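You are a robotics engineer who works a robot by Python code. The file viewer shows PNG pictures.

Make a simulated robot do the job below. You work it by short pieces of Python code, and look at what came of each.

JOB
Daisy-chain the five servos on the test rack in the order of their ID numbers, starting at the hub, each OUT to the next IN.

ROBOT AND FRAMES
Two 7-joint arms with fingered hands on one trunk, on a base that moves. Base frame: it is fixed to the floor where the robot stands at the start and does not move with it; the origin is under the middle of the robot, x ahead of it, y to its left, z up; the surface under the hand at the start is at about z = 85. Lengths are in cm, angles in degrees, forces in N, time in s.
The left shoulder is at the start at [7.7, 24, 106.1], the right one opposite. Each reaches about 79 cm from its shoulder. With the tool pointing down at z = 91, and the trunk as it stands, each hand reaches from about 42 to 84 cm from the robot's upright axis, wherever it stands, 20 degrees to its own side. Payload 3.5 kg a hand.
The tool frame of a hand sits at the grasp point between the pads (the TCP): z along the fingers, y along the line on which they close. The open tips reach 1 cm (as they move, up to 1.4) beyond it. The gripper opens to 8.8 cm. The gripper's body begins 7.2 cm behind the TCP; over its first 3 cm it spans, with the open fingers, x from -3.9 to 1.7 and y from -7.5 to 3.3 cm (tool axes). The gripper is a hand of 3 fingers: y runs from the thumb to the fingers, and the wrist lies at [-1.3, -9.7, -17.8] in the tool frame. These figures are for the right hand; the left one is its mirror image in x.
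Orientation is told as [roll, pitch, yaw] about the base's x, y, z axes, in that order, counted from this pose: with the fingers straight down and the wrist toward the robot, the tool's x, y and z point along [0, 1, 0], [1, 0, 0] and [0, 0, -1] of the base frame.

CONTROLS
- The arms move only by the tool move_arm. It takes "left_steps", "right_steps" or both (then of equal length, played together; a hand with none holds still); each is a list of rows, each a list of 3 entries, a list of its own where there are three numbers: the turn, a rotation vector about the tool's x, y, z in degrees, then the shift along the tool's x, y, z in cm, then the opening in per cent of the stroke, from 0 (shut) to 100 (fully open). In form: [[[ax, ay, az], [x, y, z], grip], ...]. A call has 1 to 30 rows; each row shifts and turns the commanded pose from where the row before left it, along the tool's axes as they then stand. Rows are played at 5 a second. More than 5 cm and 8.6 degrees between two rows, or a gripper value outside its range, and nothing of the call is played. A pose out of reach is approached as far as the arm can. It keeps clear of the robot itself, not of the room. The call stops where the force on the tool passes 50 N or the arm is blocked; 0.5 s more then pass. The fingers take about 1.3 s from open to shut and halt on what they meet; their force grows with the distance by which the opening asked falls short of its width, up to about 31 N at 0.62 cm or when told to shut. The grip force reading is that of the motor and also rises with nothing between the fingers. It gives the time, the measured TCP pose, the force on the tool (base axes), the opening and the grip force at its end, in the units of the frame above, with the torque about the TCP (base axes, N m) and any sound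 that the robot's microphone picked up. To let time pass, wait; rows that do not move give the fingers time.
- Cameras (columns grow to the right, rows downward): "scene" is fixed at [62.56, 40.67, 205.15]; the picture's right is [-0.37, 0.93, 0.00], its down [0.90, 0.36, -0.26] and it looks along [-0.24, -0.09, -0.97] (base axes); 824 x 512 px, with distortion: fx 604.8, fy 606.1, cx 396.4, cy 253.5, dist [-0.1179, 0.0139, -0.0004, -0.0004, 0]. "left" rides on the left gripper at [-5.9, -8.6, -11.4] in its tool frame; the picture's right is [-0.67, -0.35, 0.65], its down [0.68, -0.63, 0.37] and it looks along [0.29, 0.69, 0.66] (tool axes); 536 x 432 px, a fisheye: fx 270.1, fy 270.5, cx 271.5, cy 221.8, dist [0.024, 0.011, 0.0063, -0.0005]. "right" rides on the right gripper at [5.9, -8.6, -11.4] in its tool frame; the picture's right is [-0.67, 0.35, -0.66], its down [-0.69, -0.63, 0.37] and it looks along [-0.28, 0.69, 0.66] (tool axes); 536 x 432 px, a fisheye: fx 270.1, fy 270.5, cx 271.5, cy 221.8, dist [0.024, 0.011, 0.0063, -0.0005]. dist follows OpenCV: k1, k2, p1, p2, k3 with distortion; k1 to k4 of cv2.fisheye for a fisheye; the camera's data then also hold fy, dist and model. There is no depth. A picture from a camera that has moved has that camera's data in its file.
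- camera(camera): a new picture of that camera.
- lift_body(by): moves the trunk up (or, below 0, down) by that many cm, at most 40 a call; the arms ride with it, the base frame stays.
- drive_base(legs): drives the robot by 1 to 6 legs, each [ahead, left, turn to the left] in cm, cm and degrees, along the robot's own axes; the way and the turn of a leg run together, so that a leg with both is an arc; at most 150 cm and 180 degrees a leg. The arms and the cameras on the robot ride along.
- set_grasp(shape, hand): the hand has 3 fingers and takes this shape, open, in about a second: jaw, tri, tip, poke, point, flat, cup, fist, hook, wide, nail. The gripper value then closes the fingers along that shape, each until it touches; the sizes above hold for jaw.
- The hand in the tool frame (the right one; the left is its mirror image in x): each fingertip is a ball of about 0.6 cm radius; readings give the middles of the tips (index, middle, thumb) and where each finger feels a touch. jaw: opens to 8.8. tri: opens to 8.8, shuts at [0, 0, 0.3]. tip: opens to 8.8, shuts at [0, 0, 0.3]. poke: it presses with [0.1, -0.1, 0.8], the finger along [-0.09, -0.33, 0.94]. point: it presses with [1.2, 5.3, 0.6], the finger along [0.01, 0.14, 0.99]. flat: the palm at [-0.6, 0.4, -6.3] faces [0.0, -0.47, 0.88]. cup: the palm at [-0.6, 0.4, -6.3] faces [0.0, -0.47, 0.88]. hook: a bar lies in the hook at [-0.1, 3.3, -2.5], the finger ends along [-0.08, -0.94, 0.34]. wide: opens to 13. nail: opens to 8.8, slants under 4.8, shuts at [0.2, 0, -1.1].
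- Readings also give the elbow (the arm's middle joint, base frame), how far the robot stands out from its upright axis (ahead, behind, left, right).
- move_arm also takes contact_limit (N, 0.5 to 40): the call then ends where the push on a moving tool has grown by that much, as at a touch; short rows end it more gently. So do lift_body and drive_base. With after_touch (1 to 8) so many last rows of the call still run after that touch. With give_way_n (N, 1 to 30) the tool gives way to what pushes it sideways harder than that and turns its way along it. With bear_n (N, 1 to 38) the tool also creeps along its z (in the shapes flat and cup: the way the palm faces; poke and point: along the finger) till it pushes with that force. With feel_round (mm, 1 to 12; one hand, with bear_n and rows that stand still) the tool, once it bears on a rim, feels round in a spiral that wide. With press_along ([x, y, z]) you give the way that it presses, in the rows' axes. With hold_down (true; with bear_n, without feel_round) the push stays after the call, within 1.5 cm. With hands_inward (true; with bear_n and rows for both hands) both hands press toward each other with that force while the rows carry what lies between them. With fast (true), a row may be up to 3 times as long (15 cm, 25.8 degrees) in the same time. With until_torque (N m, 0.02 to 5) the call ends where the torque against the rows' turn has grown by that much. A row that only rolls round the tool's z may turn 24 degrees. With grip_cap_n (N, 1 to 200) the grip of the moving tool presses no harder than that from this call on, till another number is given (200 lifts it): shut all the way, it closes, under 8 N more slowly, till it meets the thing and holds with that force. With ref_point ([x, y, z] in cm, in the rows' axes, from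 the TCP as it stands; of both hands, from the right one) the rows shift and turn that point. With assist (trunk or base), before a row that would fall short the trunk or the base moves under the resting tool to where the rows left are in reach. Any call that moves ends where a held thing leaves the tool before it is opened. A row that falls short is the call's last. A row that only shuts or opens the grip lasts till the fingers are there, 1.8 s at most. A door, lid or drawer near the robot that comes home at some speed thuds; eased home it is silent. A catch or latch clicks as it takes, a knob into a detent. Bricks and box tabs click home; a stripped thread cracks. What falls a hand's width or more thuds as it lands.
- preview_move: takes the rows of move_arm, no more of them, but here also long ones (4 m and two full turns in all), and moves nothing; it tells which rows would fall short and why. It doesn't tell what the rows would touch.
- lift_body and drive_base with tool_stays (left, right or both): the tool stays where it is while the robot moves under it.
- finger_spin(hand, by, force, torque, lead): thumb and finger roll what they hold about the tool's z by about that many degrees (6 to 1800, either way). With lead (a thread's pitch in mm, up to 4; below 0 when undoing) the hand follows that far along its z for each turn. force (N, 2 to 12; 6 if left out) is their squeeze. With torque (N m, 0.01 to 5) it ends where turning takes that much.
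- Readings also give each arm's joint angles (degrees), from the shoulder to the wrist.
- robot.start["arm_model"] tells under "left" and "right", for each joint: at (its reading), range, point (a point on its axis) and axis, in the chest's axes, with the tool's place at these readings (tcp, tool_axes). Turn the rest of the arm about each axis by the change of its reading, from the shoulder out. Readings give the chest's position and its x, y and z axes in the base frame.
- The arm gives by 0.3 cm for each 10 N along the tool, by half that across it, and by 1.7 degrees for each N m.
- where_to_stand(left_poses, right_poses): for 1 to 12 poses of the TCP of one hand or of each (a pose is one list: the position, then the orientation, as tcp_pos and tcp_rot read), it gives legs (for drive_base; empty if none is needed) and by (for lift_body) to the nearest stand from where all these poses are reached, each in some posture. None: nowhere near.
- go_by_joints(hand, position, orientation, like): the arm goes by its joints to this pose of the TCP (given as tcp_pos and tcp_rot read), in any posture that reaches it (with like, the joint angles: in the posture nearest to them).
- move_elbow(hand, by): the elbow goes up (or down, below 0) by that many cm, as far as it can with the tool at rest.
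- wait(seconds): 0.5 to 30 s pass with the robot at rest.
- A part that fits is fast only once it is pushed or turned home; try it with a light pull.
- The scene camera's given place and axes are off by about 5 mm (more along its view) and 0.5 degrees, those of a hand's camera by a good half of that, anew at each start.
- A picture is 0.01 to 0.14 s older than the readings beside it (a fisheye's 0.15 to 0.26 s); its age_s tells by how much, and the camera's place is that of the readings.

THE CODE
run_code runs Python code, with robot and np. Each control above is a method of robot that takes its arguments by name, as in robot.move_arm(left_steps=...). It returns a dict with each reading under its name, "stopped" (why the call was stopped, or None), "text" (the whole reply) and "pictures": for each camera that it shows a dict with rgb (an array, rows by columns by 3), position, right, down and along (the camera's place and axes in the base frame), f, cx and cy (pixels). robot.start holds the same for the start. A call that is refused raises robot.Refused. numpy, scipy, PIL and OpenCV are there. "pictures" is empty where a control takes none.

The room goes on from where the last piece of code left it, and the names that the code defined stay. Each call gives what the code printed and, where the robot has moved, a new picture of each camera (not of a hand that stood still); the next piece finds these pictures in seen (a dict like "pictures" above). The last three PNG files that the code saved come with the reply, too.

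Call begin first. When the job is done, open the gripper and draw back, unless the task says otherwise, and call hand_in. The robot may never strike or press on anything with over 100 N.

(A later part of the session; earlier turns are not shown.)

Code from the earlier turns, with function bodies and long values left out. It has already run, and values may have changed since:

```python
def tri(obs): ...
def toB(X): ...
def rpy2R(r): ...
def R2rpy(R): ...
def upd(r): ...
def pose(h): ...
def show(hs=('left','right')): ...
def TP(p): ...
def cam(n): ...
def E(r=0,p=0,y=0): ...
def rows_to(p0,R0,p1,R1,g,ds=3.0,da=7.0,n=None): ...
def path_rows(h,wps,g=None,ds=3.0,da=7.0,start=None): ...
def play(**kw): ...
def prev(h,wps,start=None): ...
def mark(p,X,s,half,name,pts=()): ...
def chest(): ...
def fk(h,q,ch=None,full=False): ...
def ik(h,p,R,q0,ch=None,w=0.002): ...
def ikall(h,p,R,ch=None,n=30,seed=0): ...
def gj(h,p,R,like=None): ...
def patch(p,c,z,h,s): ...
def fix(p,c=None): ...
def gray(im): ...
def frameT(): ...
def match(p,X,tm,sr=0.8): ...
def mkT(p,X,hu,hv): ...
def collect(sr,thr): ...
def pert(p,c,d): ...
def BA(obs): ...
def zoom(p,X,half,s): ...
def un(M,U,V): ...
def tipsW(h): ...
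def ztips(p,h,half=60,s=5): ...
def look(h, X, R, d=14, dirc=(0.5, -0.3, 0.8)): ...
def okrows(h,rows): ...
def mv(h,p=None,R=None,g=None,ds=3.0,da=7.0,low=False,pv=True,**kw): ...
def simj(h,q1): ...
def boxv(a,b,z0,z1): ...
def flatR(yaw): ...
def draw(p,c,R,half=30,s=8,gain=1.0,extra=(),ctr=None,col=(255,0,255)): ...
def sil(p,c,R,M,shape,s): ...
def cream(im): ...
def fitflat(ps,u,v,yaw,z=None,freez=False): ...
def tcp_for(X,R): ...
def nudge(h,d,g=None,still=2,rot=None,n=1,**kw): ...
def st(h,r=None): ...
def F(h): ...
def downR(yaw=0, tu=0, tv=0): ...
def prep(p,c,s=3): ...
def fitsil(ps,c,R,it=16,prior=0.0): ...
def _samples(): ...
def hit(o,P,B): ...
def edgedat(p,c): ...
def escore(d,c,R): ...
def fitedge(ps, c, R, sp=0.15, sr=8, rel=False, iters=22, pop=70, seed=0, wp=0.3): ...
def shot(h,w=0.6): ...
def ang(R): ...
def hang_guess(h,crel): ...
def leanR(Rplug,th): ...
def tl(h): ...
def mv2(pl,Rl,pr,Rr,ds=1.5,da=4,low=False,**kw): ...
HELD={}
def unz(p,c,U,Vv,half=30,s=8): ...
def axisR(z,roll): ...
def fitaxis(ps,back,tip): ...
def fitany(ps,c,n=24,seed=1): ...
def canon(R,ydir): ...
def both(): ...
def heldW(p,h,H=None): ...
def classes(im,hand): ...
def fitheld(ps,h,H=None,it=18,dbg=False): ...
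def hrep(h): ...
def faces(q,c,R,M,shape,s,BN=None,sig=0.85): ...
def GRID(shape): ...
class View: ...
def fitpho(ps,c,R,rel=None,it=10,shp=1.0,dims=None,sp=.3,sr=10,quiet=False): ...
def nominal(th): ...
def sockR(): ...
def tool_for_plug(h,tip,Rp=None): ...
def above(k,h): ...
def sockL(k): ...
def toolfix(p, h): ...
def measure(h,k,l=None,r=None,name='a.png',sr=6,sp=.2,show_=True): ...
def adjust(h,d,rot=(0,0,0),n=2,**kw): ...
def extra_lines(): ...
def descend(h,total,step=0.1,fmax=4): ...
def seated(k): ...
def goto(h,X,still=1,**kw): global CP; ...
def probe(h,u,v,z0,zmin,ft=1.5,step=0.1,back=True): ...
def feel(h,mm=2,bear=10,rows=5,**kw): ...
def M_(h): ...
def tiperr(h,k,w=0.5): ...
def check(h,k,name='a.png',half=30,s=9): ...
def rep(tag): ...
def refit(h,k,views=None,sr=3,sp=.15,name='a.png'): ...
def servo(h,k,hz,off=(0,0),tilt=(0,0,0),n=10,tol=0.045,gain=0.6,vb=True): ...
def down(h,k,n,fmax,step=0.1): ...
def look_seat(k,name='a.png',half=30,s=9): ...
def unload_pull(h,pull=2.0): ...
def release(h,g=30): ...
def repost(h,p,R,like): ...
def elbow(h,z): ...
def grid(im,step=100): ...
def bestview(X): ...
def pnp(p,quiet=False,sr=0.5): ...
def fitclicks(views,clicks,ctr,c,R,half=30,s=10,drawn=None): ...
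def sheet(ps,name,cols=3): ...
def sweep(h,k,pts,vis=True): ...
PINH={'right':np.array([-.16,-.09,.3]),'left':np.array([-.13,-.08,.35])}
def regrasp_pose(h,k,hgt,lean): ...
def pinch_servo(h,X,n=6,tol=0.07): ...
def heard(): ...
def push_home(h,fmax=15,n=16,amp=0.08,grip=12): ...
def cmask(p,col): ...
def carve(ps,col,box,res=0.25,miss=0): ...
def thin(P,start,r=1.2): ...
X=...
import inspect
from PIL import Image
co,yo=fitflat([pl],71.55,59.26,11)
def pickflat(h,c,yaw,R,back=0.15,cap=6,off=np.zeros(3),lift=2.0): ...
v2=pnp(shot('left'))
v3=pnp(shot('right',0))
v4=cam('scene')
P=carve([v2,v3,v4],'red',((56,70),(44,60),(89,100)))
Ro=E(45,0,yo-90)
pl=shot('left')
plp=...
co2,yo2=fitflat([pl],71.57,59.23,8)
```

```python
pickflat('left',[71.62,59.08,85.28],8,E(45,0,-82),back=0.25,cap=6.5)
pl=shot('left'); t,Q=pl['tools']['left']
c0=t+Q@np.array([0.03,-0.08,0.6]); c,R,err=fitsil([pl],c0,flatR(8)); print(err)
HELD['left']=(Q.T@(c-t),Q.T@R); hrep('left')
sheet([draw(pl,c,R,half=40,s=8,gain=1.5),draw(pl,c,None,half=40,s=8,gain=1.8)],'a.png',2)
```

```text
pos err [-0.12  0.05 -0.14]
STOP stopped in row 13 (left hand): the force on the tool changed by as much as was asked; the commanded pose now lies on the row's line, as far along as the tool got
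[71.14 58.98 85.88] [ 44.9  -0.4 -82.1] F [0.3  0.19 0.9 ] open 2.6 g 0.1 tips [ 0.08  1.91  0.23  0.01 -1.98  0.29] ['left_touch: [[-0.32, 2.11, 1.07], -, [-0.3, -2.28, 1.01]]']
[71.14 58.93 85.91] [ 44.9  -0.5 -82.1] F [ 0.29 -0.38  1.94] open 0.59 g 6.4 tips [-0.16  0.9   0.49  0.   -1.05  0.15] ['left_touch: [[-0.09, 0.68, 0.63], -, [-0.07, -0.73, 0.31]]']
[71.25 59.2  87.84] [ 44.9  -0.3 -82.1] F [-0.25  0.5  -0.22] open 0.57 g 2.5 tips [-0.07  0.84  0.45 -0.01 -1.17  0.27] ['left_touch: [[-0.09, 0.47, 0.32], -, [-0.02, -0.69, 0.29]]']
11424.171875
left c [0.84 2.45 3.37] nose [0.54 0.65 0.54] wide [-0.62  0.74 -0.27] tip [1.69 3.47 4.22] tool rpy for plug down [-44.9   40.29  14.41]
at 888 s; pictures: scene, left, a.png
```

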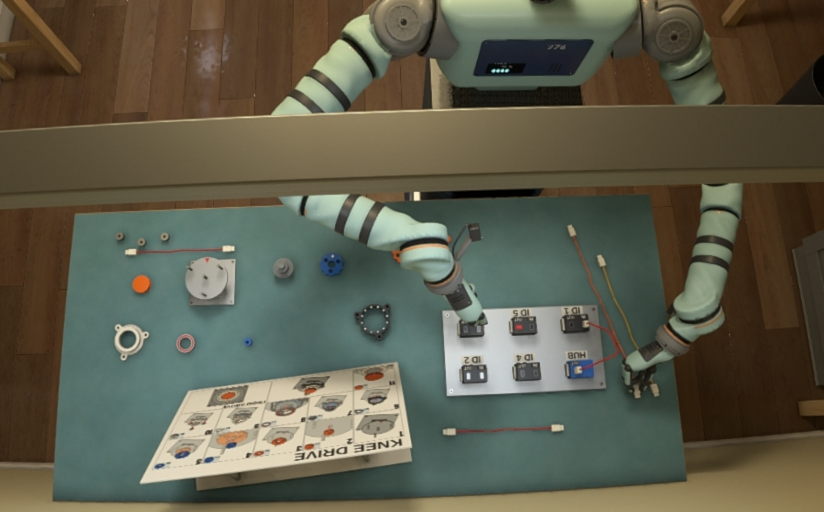

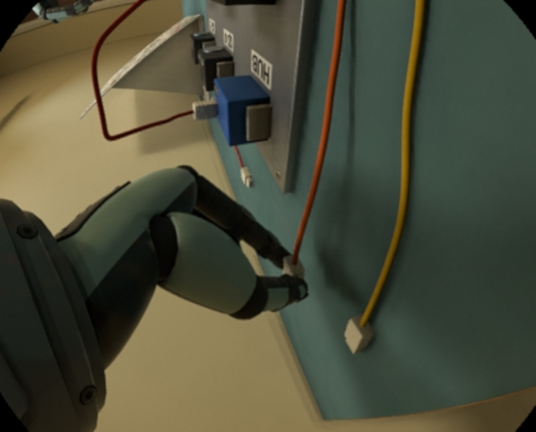

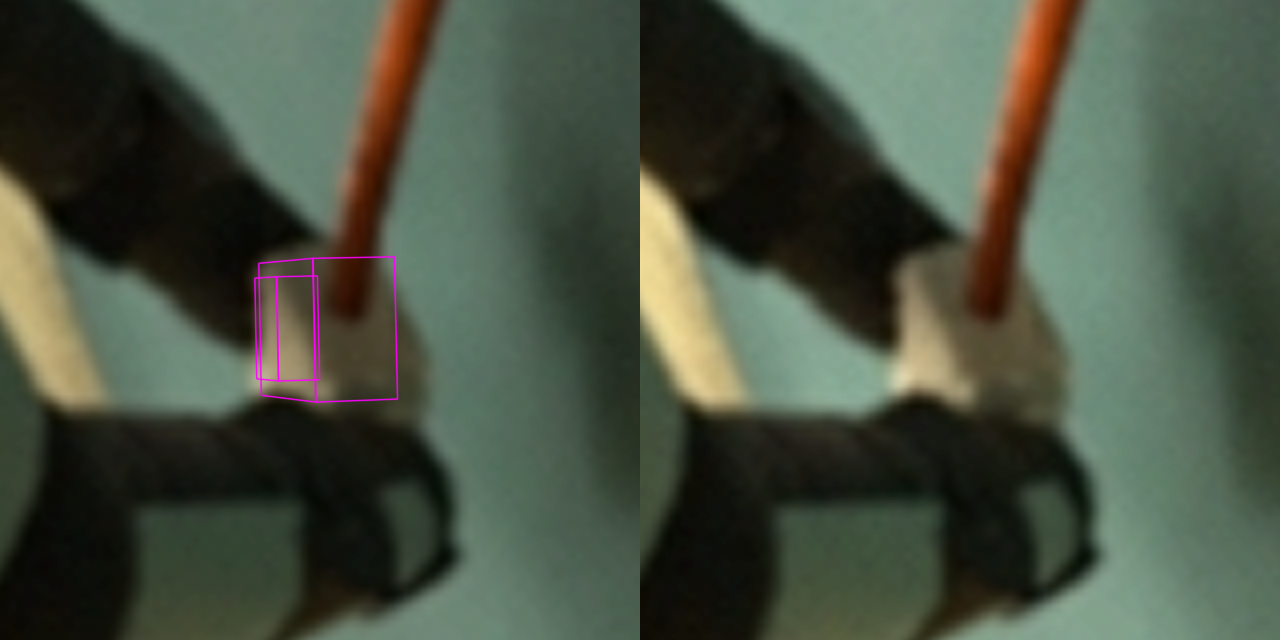

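```python
HELD['left']=(np.array([0.03,-0.08,0.6]),nominal(-45))
way=[[68,58.5,98],[62,57,107],[55,55,113],[53,54,118],[53,52,124]]
print(okrows('left',path_rows('left',[(np.array(w,float),E(45,0,-82)) for w in way],None,3,7)))
for w in way[:3]: mv('left',w,E(45,0,-82),ds=1.5)
print(show()); st('left')
```

```text
(True, 'every row is in reach')
left [ 55.16  55.12 112.77] [ 44.8  -0.2 -81.9] F [ 0.31 -0.03  0.8 ] open 0.45 g 2.9 J [51.4, 68.9, -23.2, 127.5, 90.7, -73.5, -11.1]
right [ 56.04  27.03 100.02] [19.7  0.1 20. ] F [ 0.86 -0.27  0.4 ] open 2.93 g 0.0 J [69.8, 62.4, -62.9, 112.3, 83.5, -59.2, 72.5]
stopped None base [ 6.38 36.66] 23.7 clock 894.7
None
[ 55.16  55.12 112.77] [ 44.8  -0.2 -81.9] F [ 0.31 -0.03  0.8 ] open 0.45 g 2.9 tips [ 0.03  0.86  0.35  0.02 -1.23  0.19] ['left_touch: [[-0.01, 0.51, 0.41], -, [0.02, -0.74, 0.27]]']
at 895 s; pictures: scene, left
```

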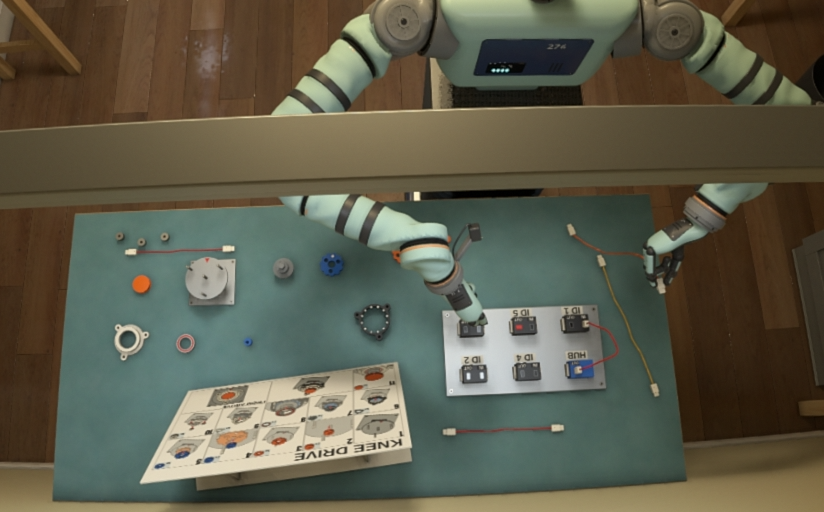

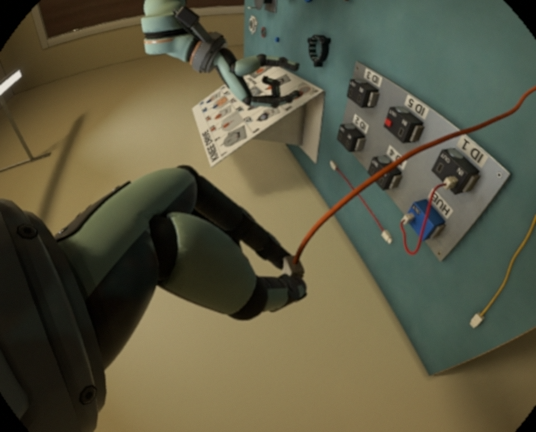

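```python
mv('left',[53,53,116],E(45,0,-82),ds=0.7); mv('left',[54,50,119],E(45,0,-82),ds=0.5);  mv('left',[54,48,126],E(45,0,-82),ds=0.7)
mv('right',[49,36,97],E(30,0,20))
upd(robot.wait(seconds=4))
pr=shot('right'); ps=cam('scene'); print(show()); st('left')
sheet([pr],'a.png',1)
```

```text
left [ 54.06  48.09 125.94] [ 45.2  -0.4 -81.9] F [ 0.02 -0.45 -0.1 ] open 0.42 g 2.9 J [83.5, 62.5, -32.2, 119.5, 104.7, -90.3, 6.2]
right [48.96 35.89 96.99] [29.8  0.2 19.9] F [-0.03 -0.31  0.2 ] open 2.93 g 0.1 J [62.9, 51.7, -63.4, 121.6, 65.6, -60.5, 94.6]
stopped None base [ 6.38 36.66] 23.7 clock 909.2
None
[ 54.06  48.09 125.94] [ 45.2  -0.4 -81.9] F [ 0.02 -0.45 -0.1 ] open 0.42 g 2.9 tips [-0.12  0.89  0.45 -0.06 -1.21  0.31] []
at 909 s; pictures: scene, right, left, a.png
```

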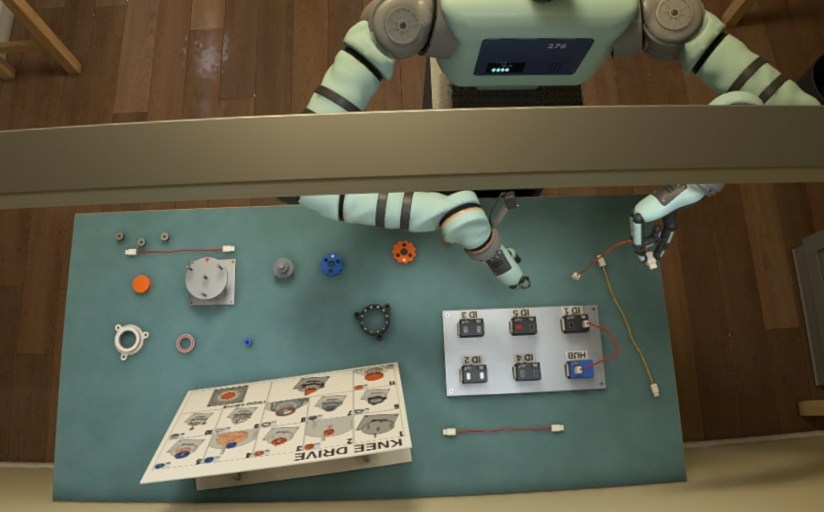

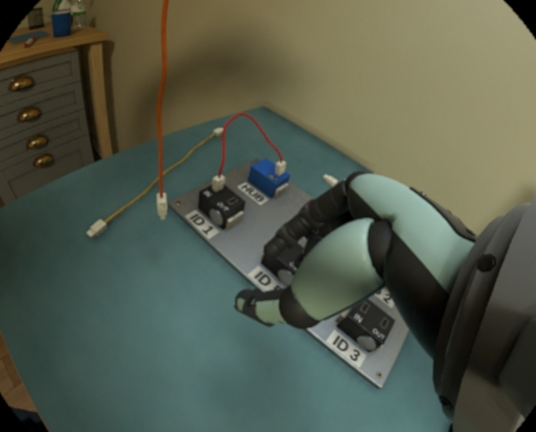

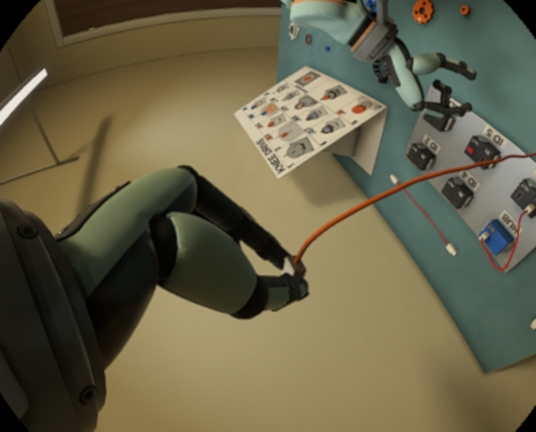

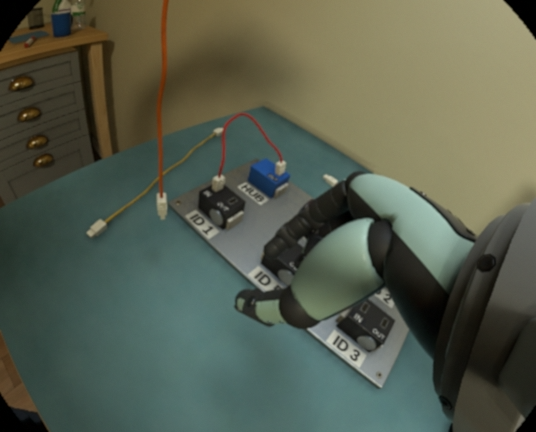

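```python
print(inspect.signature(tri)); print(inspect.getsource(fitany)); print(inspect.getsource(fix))
prp=pnp(pr)
try:
    X=tri([prp,ps],[(162,205),(576,276)])
except Exception as e:
    print(e); X=tri([(prp,(162,205)),(ps,(576,276))])
print(X)
```

```text
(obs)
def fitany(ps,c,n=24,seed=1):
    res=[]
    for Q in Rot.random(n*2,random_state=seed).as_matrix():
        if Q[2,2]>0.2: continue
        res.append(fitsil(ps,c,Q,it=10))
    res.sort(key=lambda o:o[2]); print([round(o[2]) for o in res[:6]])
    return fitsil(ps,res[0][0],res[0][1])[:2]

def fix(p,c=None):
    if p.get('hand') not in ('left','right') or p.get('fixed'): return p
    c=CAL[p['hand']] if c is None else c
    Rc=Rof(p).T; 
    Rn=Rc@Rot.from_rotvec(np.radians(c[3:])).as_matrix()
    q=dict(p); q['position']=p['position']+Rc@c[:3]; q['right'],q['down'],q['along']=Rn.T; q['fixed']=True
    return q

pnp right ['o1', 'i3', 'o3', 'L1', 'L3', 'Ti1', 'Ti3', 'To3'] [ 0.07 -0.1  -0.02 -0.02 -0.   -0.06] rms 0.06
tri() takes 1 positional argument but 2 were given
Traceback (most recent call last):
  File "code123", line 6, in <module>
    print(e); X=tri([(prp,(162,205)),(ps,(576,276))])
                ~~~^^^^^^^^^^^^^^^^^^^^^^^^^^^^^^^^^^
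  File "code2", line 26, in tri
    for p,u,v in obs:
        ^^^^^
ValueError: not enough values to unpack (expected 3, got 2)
at 909 s; pictures: none, as the robot has not moved
```

```python
X=tri([(prp,162,205),(ps,576,276)]); print(X)
X=X[0] if isinstance(X,tuple) else X
mv('right',X+np.array([1.5,-5,0.5]),E(30,0,10)); v1=shot('right',1.0)
mv('right',X+np.array([-1.5,-4.5,1]),E(30,0,-15)); v2=shot('right',1.0)
c,R=fitany([v1,v2,pr],X); R=canon(R,[1,0,0]); print(c,ang(R))
sheet([draw(p,c,R,half=30,s=9,gain=1.2) for p in (v1,v2,pr)],'a.png',3); print(show())
```

```text
(array([49.65, 47.63, 92.51]), [array([-0.9, -0.5]), array([-0.4,  0.3])])
[31595, 31818, 31837, 32619, 33249, 33437]
[50.33 47.56 92.29] [-70.64 -62.63  48.96]
left [ 53.99  48.14 126.  ] [ 45.2  -0.4 -81.9] F [ 0.6  -0.37  0.1 ] open 0.48 g 2.8 J [84.0, 62.4, -32.3, 119.3, 105.0, -90.6, 6.3]
right [48.12 43.19 93.55] [ 29.6  -0.3 -15.1] F [-0.56  0.46  0.1 ] open 2.89 g 0.0 J [55.7, 23.0, -64.2, 118.3, 49.4, -112.0, 149.4]
stopped None base [ 6.38 36.66] 23.7 clock 913.7
None
at 914 s; pictures: scene, right, a.png
```

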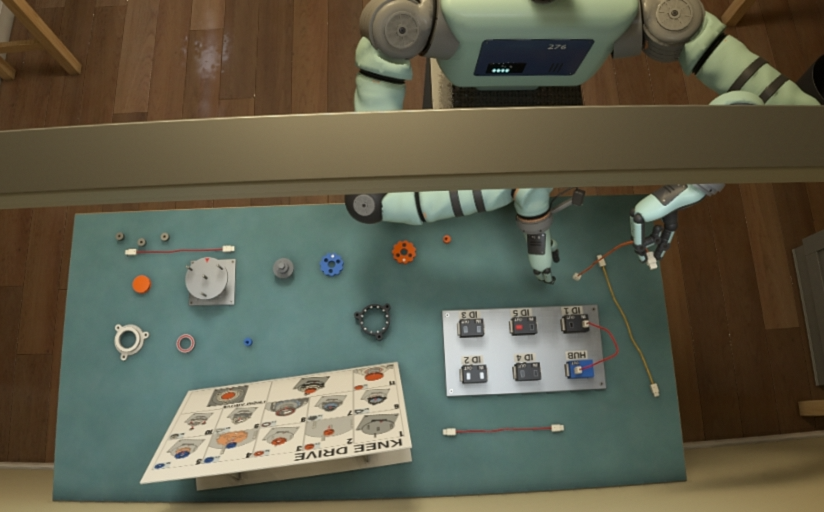

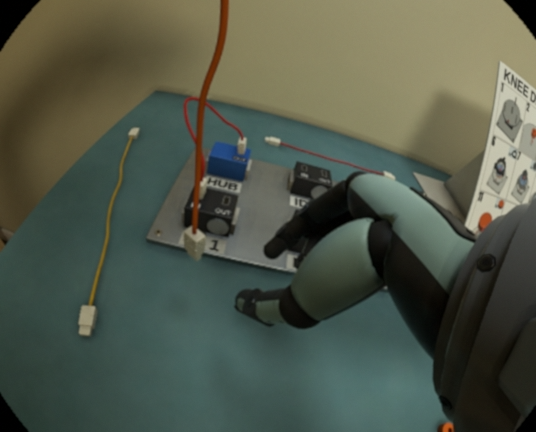

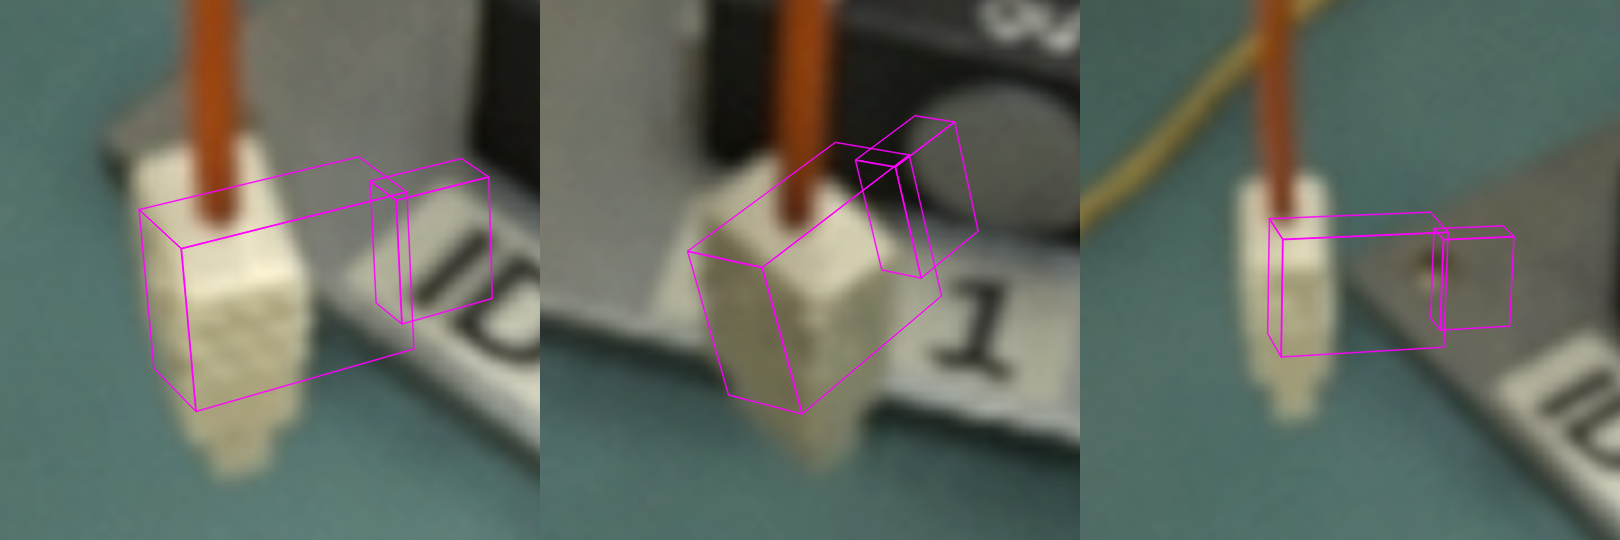

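```python
mv('right',X+np.array([0.5,-6,3]),E(30,0,20))
mv('left',[53,46,128.5],E(45,0,-82),ds=0.3)
X2=X+np.array([-1,-2.1,2.5])
mv('right',X2+np.array([3.5,-3.5,1]),E(30,0,50)); upd(robot.wait(seconds=4)); v1=shot('right',1.0)
mv('right',X2+np.array([4.5,-1.5,1]),E(30,0,75)); v2=shot('right',1.0)
c,R,err=fitsil([v1,v2],X2,downR(55)); R=canon(R,[1,1,0]); print(c,ang(R),err)
sheet([draw(p,c,R,half=30,s=9,gain=1.2) for p in (v1,v2)],'a.png',3); print(show())
```

```text
[48.8  45.99 94.91] [-0.09  1.63 48.71] 10367.0166015625
left [ 53.06  46.17 128.58] [ 44.7   0.1 -82.2] F [ 0.85 -0.05  0.2 ] open 0.46 g 2.8 J [91.4, 60.3, -35.1, 116.9, 108.4, -93.8, 10.3]
right [53.16 43.9  95.76] [30.   0.1 75. ] F [-0.67 -0.03  0.1 ] open 2.89 g 0.1 J [74.5, 23.3, -59.7, 66.2, 131.8, -78.9, 2.9]
stopped None base [ 6.38 36.66] 23.7 clock 927.4
None
at 927 s; pictures: scene, right, left, a.png
```

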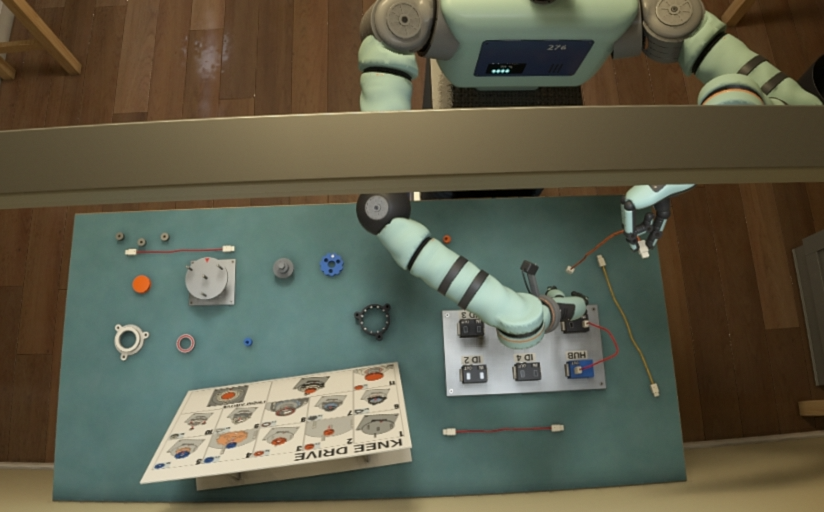

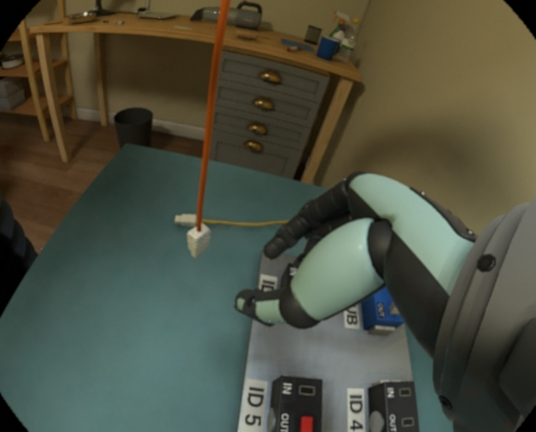

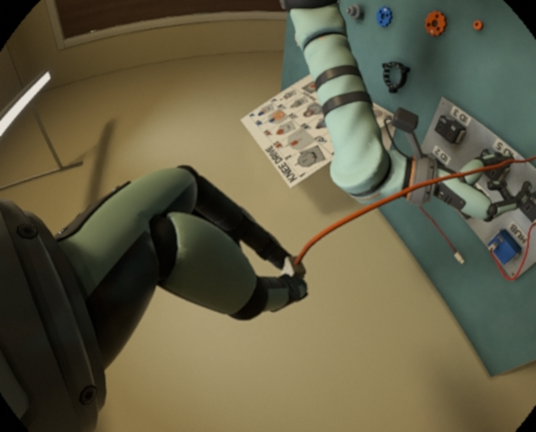

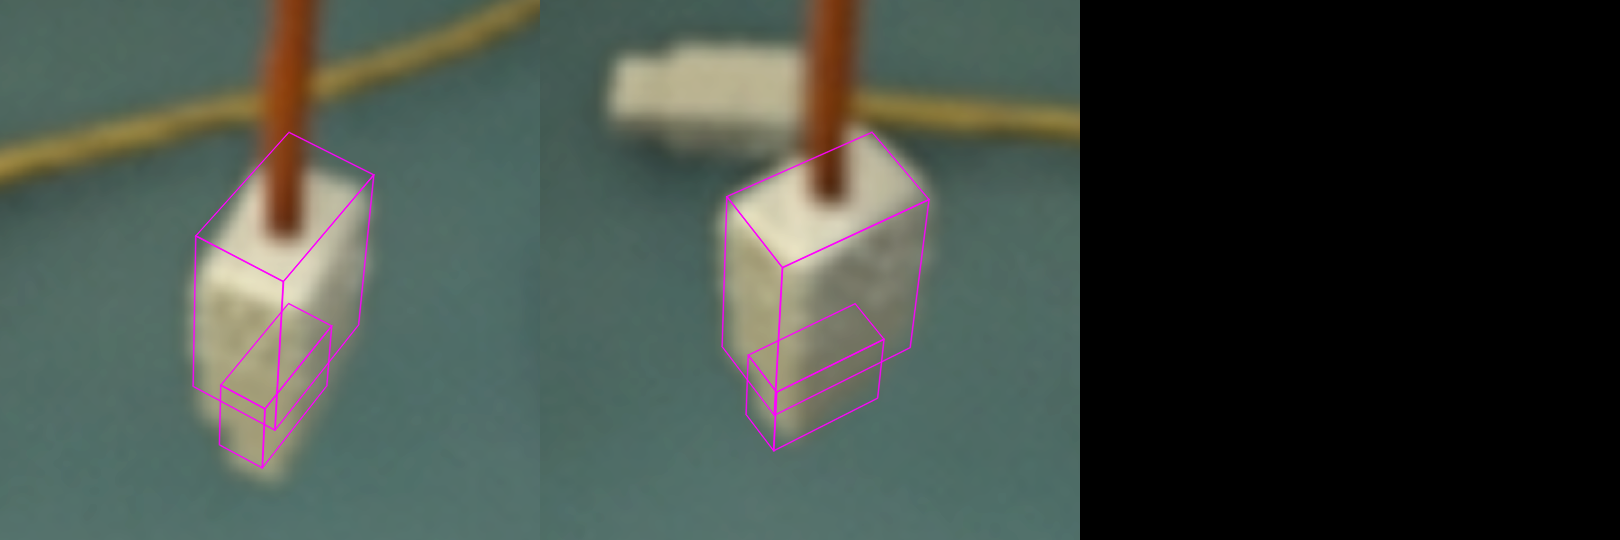

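```python
def catchpose(h,c,R,lean=None,back=0.25):
    lean=(30 if h=='right' else -30) if lean is None else lean
    Q=leanR(R,lean); return c-back*R[:,2]-Q@PINH[h],Q
t,Q=catchpose('right',c,R); side=np.cross(R[:,1],R[:,2]); print(t,R2rpy(Q),side)
sg=np.sign(side@(pose('right')[0]-c))
mv('right',t+sg*side*3+[0,0,-1.5],Q,g=36,low=True); v3=shot('right',1.0)
mv('right',t+sg*side*2.5+[0,0,2],Q,low=True); v4=shot('right',1.0)
mv('right',t+sg*side*1.6,Q,low=True); v5=shot('right',1.0)
c,R,err=fitsil([v1,v3,v4,v5],c,R); print(c,ang(R),err)
sheet([draw(p,c,R,half=30,s=7,gain=1.2) for p in (v1,v3,v4,v5)],'a.png',4)
```

```text
[48.87 46.06 95.5 ] [29.91  1.63 48.71] [-0.75  0.66 -0.  ]
[48.85 45.84 94.93] [-2.11 -2.04 53.02] 40475.59765625
at 933 s; pictures: scene, right, a.png
```

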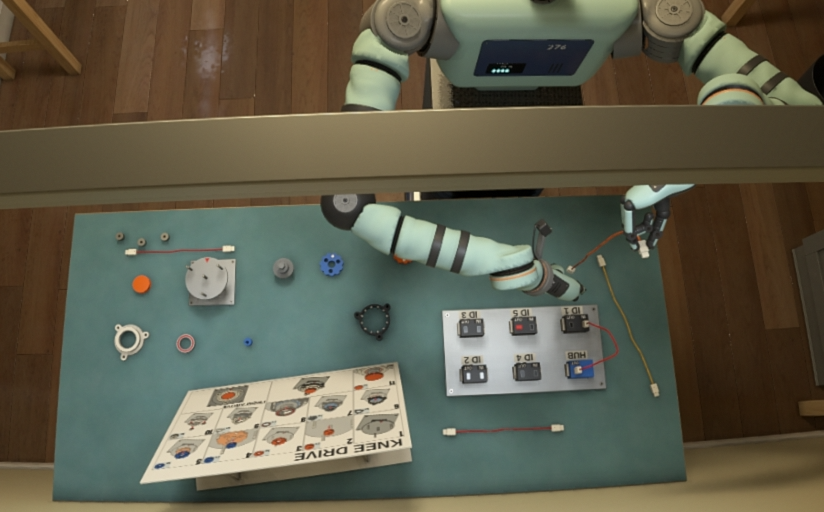

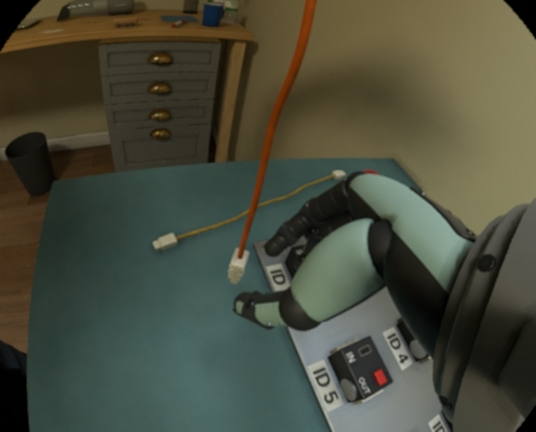

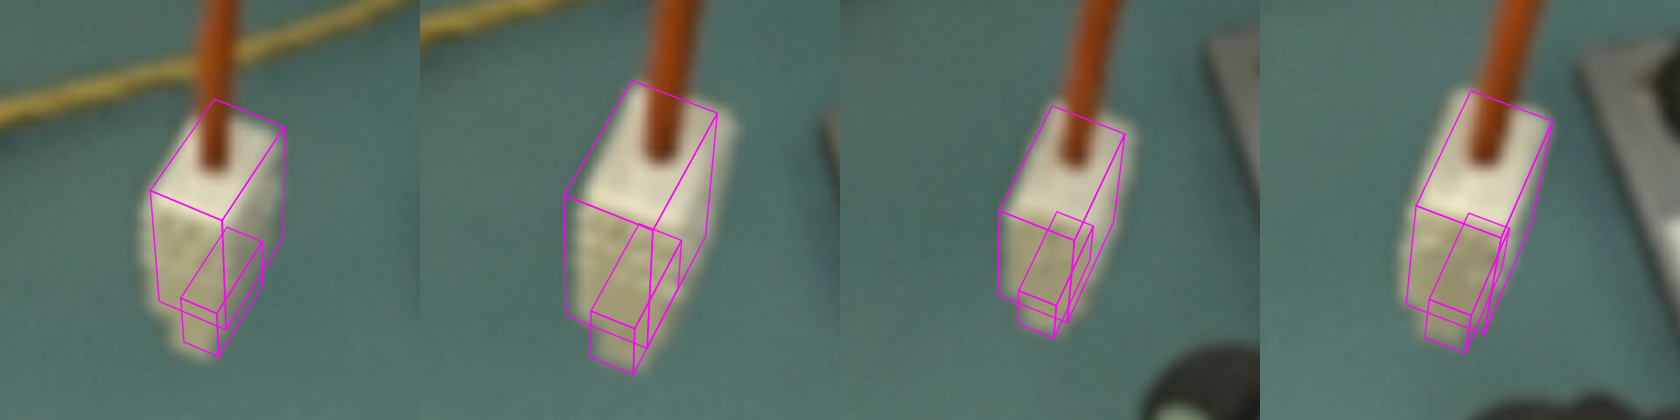

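```python
c=np.array([48.85,45.88,94.92]); R=downR(51)
t,Q=catchpose('right',c,R); mv('right',t,Q,ds=0.5,low=True); upd(robot.wait(seconds=4))
vs=[shot('right',0.5) for i in range(4)]
def relfit(p,h,c,R,axis_free=False):
    c2,R2,e=fitsil([p],c,R,prior=1.0); t,Q=p['tools'][h]; return c2,R2,e
for p in vs:
    t1,Q1=p['tools']['right']; print(t1-t)
sheet([draw(p,c,R,half=40,s=5,gain=1.2) for p in vs],'a.png',4)
```

```text
[ 0.04  0.17 -0.18]
[ 0.05  0.17 -0.18]
[ 0.05  0.17 -0.18]
[ 0.04  0.17 -0.18]
at 940 s; pictures: scene, right, a.png
```

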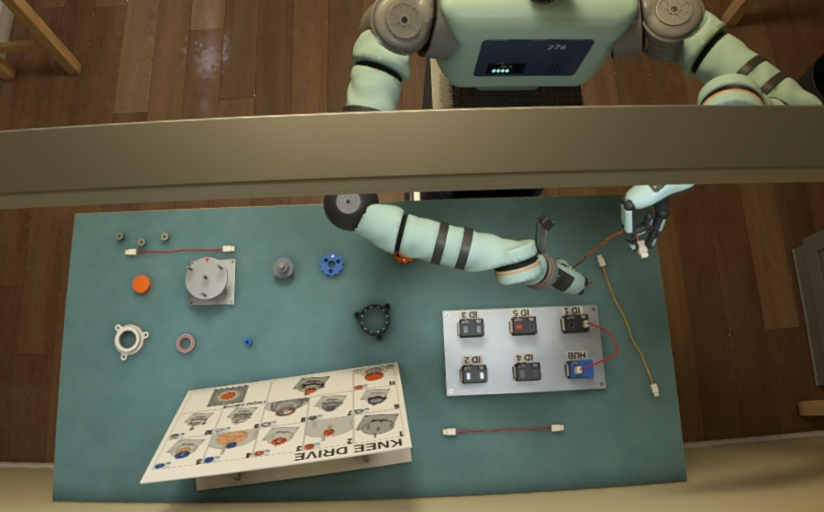

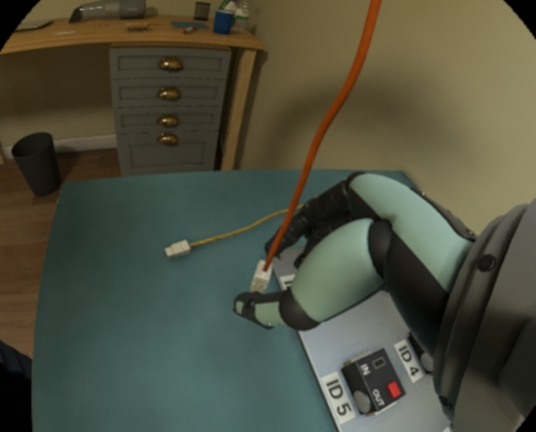

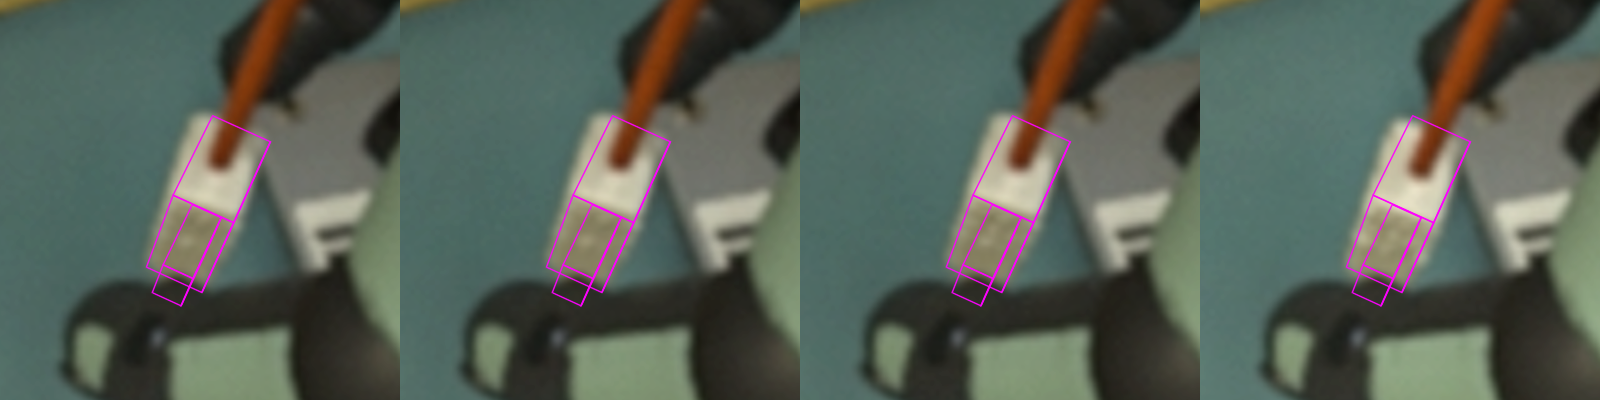

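```python
nudge('right',[-0.05,-0.06,0.18],rot=(0,0,2),still=3); print(pose('right')[0]-t)
nudge('right',[0,0,0],g=24,still=2,grip_cap_n=6.5); nudge('right',[0,0,0],g=0,still=5); st('right')
p=shot('right'); t1,Q1=p['tools']['right']
HELD['right']=(Q1.T@(c-t1),Q1.T@downR(53)); hrep('right')
cc,RR=heldW(p,'right')
sheet([draw(p,cc,RR,half=40,s=8,gain=1.3),draw(p,cc,None,half=40,s=8,gain=1.3)],'a.png',2)
```

```text
[0.   0.04 0.15]
[48.93 45.98 95.66] [29.7 -0.2 52.8] F [ 0.06  0.18 -0.15] open 0.46 g 6.2 tips [ 0.1   0.91  0.34 -0.01 -1.05  0.34] ['left_touch: [[-0.09, 0.46, 0.44], -, [-0.02, -0.59, 0.25]]', 'right_touch: [[-0.03, 0.51, 0.45], -, [-0.01, -0.66, 0.32]]']
right c [-0.36 -0.13  0.64] nose [-0.5  -0.    0.87] wide [0. 1. 0.] tip [-1.14 -0.13  2.01] tool rpy for plug down [29.7 -0.2 -0.2]
at 945 s; pictures: scene, right, a.png
```

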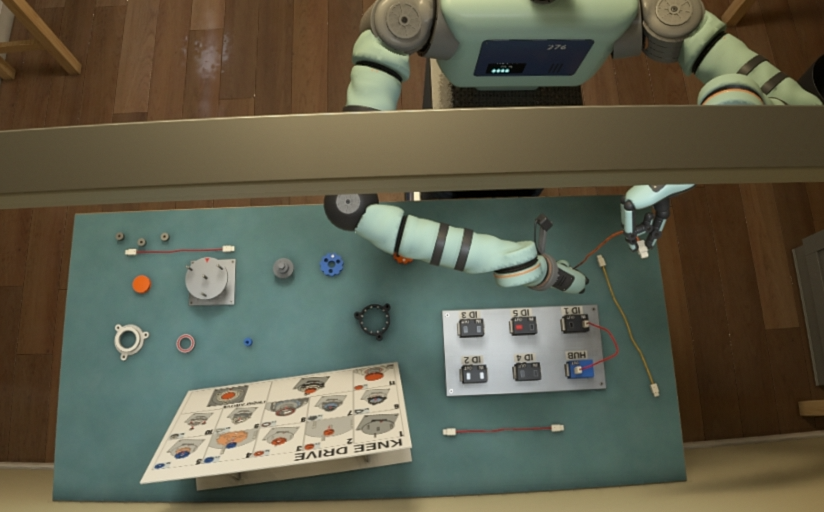

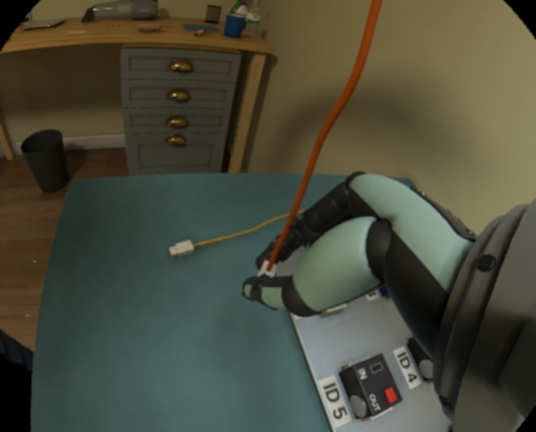

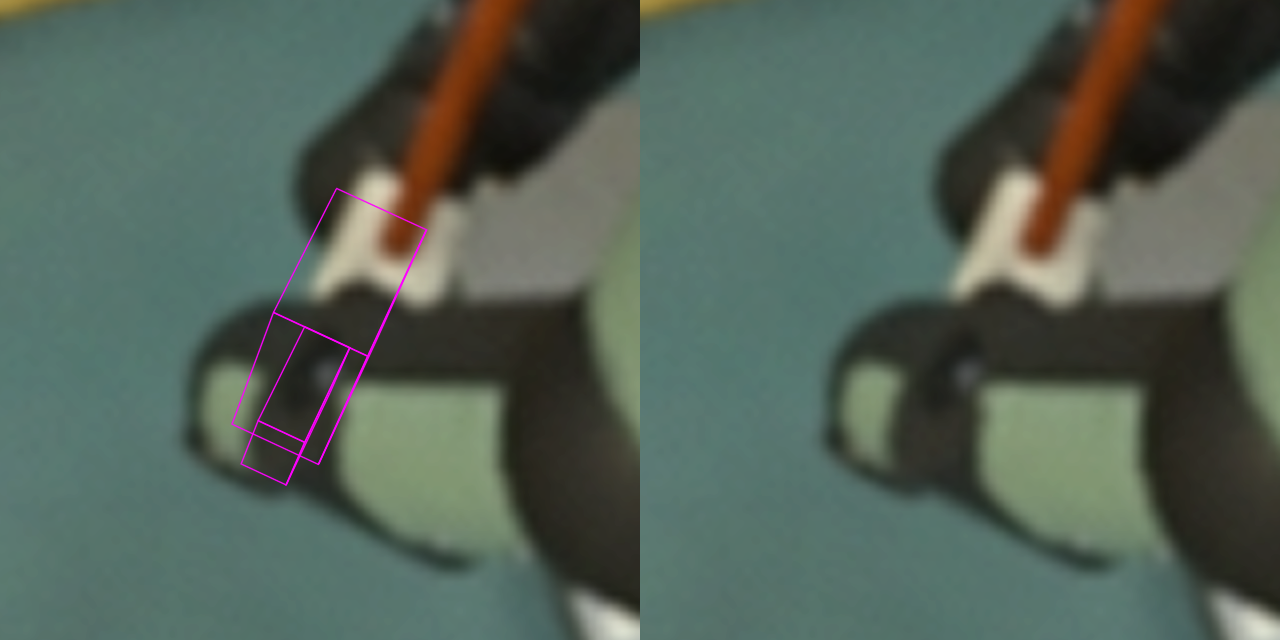

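```python
mv2([52,53,120],E(25,-10,-60),[50,44,97],E(30,0,30),ds=1.2,da=3)
mv2([51,58,108],E(0,-25,-35),[53,44,97],E(30,0,5),ds=1.2,da=3)
print(show()); st('right'); st('left')
pl=shot('left'); pr=shot('right',0); sheet([pl,pr],'a.png',2)
```

```text
left [ 51.05  58.07 107.94] [  0.  -25.1 -35. ] F [ 0.54 -0.02 -0.3 ] open 0.34 g 3.2 J [26.1, 79.0, -13.5, 133.8, 75.5, -50.4, 41.4]
right [53.01 44.18 96.92] [29.9 -0.1  5.2] F [-0.49 -0.11 -1.  ] open 0.53 g 6.3 J [70.6, 34.0, -68.1, 109.5, 56.8, -75.0, 120.5]
stopped None base [ 6.38 36.66] 23.7 clock 951.5
None
[53.01 44.18 96.92] [29.9 -0.1  5.2] F [-0.49 -0.11 -1.  ] open 0.53 g 6.3 tips [ 0.1   0.91  0.34  0.08 -1.08  0.21] ['left_touch: [[-0.11, 0.46, 0.41], -, [-0.03, -0.74, 0.36]]', 'right_touch: [[0.12, 0.49, 0.47], -, [0.04, -0.67, 0.32]]']
[ 51.05  58.07 107.94] [  0.  -25.1 -35. ] F [ 0.54 -0.02 -0.3 ] open 0.34 g 3.2 tips [-0.06  0.93  0.37  0.04 -1.17  0.29] ['left_touch: [[-0.11, 0.46, 0.41], -, [-0.03, -0.74, 0.36]]', 'right_touch: [[0.12, 0.49, 0.47], -, [0.04, -0.67, 0.32]]']
at 952 s; pictures: scene, right, left, a.png
```

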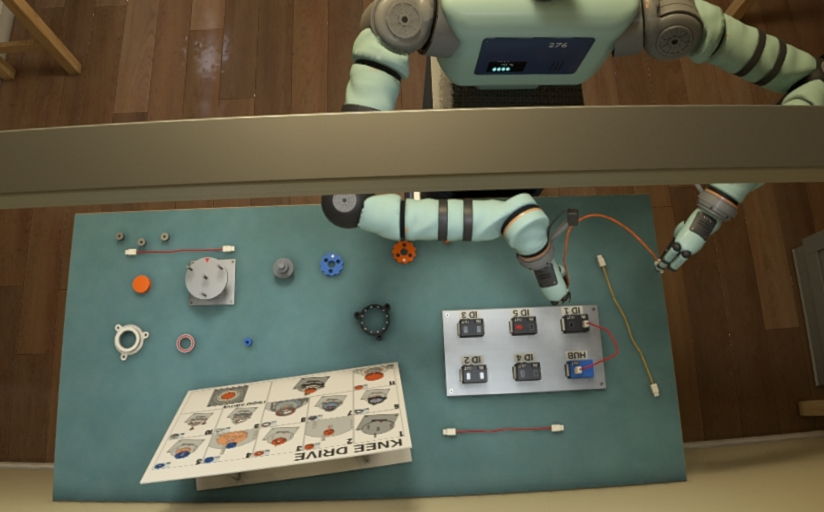

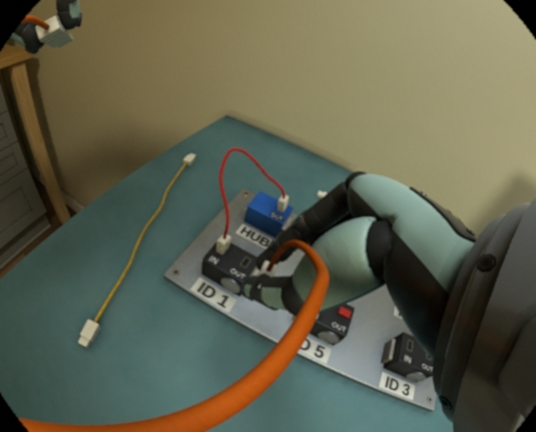

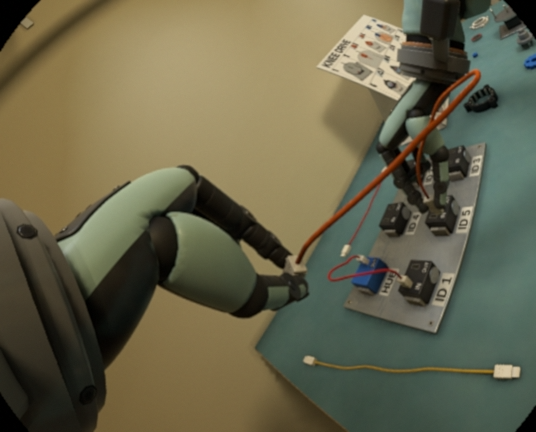

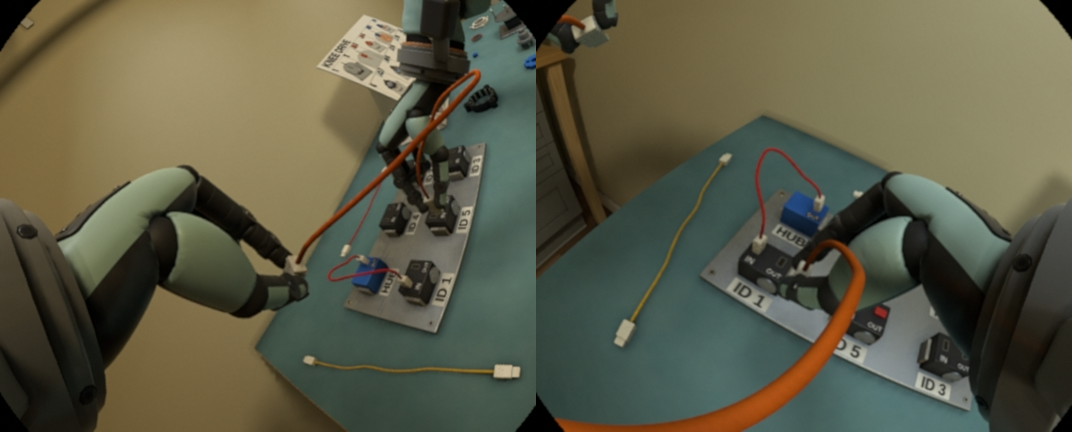

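```python
def viewinfo(h,p,R,X):
    sx=-1 if h=='left' else 1
    C=np.array(p,float)+R@np.array([5.9*sx,-8.6,-11.4]); d=R.T@(np.array(X)-C)
    ax=np.array([[-0.67,-0.35,0.65],[0.68,-0.63,0.37],[0.29,0.69,0.66]]) if h=='left' else np.array([[-0.67,0.35,-0.66],[-0.69,-0.63,0.37],[-0.28,0.69,0.66]])
    q=ax@d; th=np.arccos(q[2]/np.linalg.norm(q)); px=np.array([271.5,221.8])+270*th*q[:2]/np.linalg.norm(q[:2])
    print('cam',C.round(1),'dist',np.linalg.norm(d).round(1),'px',px.round(),'exit',(-R@HELD[h][1][:,2]).round(2))
viewinfo('left',[57,56.5,94],E(0,-35,-50),above('o1',1))
mv2([56,57,99],E(0,-35,-55),[51,47,96],E(30,0,0),ds=1.0,da=3)
pl=pnp(shot('left')); pr=pnp(shot('right',0)); t,Q=toolfix(pr,'right'); c,R=t+Q@HELD['right'][0],Q@HELD['right'][1]
sheet([draw(p,c,R,half=30,s=9,gain=1.4) for p in (pl,pr)]+[draw(p,c,None,half=30,s=9,gain=1.4) for p in (pl,pr)],'a.png',2); print(show())
```

```text
cam [43.7 63.1 98.4] dist 23.6 px [363. 219.] exit [-0.8  -0.14  0.58]
pnp left ['L1', 'LH', 'Ti1', 'To1', 'Ti5'] [-0.09  0.21 -0.04  0.04  0.07 -0.02] rms 0.05
pnp right ['L5', 'Ti1', 'To5'] [-0.12 -0.1  -0.05  0.01  0.02 -0.04] rms 0.04
left [55.94 56.76 98.96] [ -0.5 -35.  -54.4] F [-0.62  0.82 -0.5 ] open 0.34 g 2.9 J [23.8, 61.1, -19.8, 109.1, 113.2, -38.9, -30.3]
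right [50.99 46.69 96.06] [30.2 -0.1 -0.1] F [-0.45  0.96 -0.4 ] open 0.53 g 6.7 J [71.1, 27.7, -70.0, 110.3, 54.1, -85.5, 134.0]
stopped None base [ 6.38 36.66] 23.7 clock 955.9
None
at 956 s; pictures: scene, right, left, a.png
```

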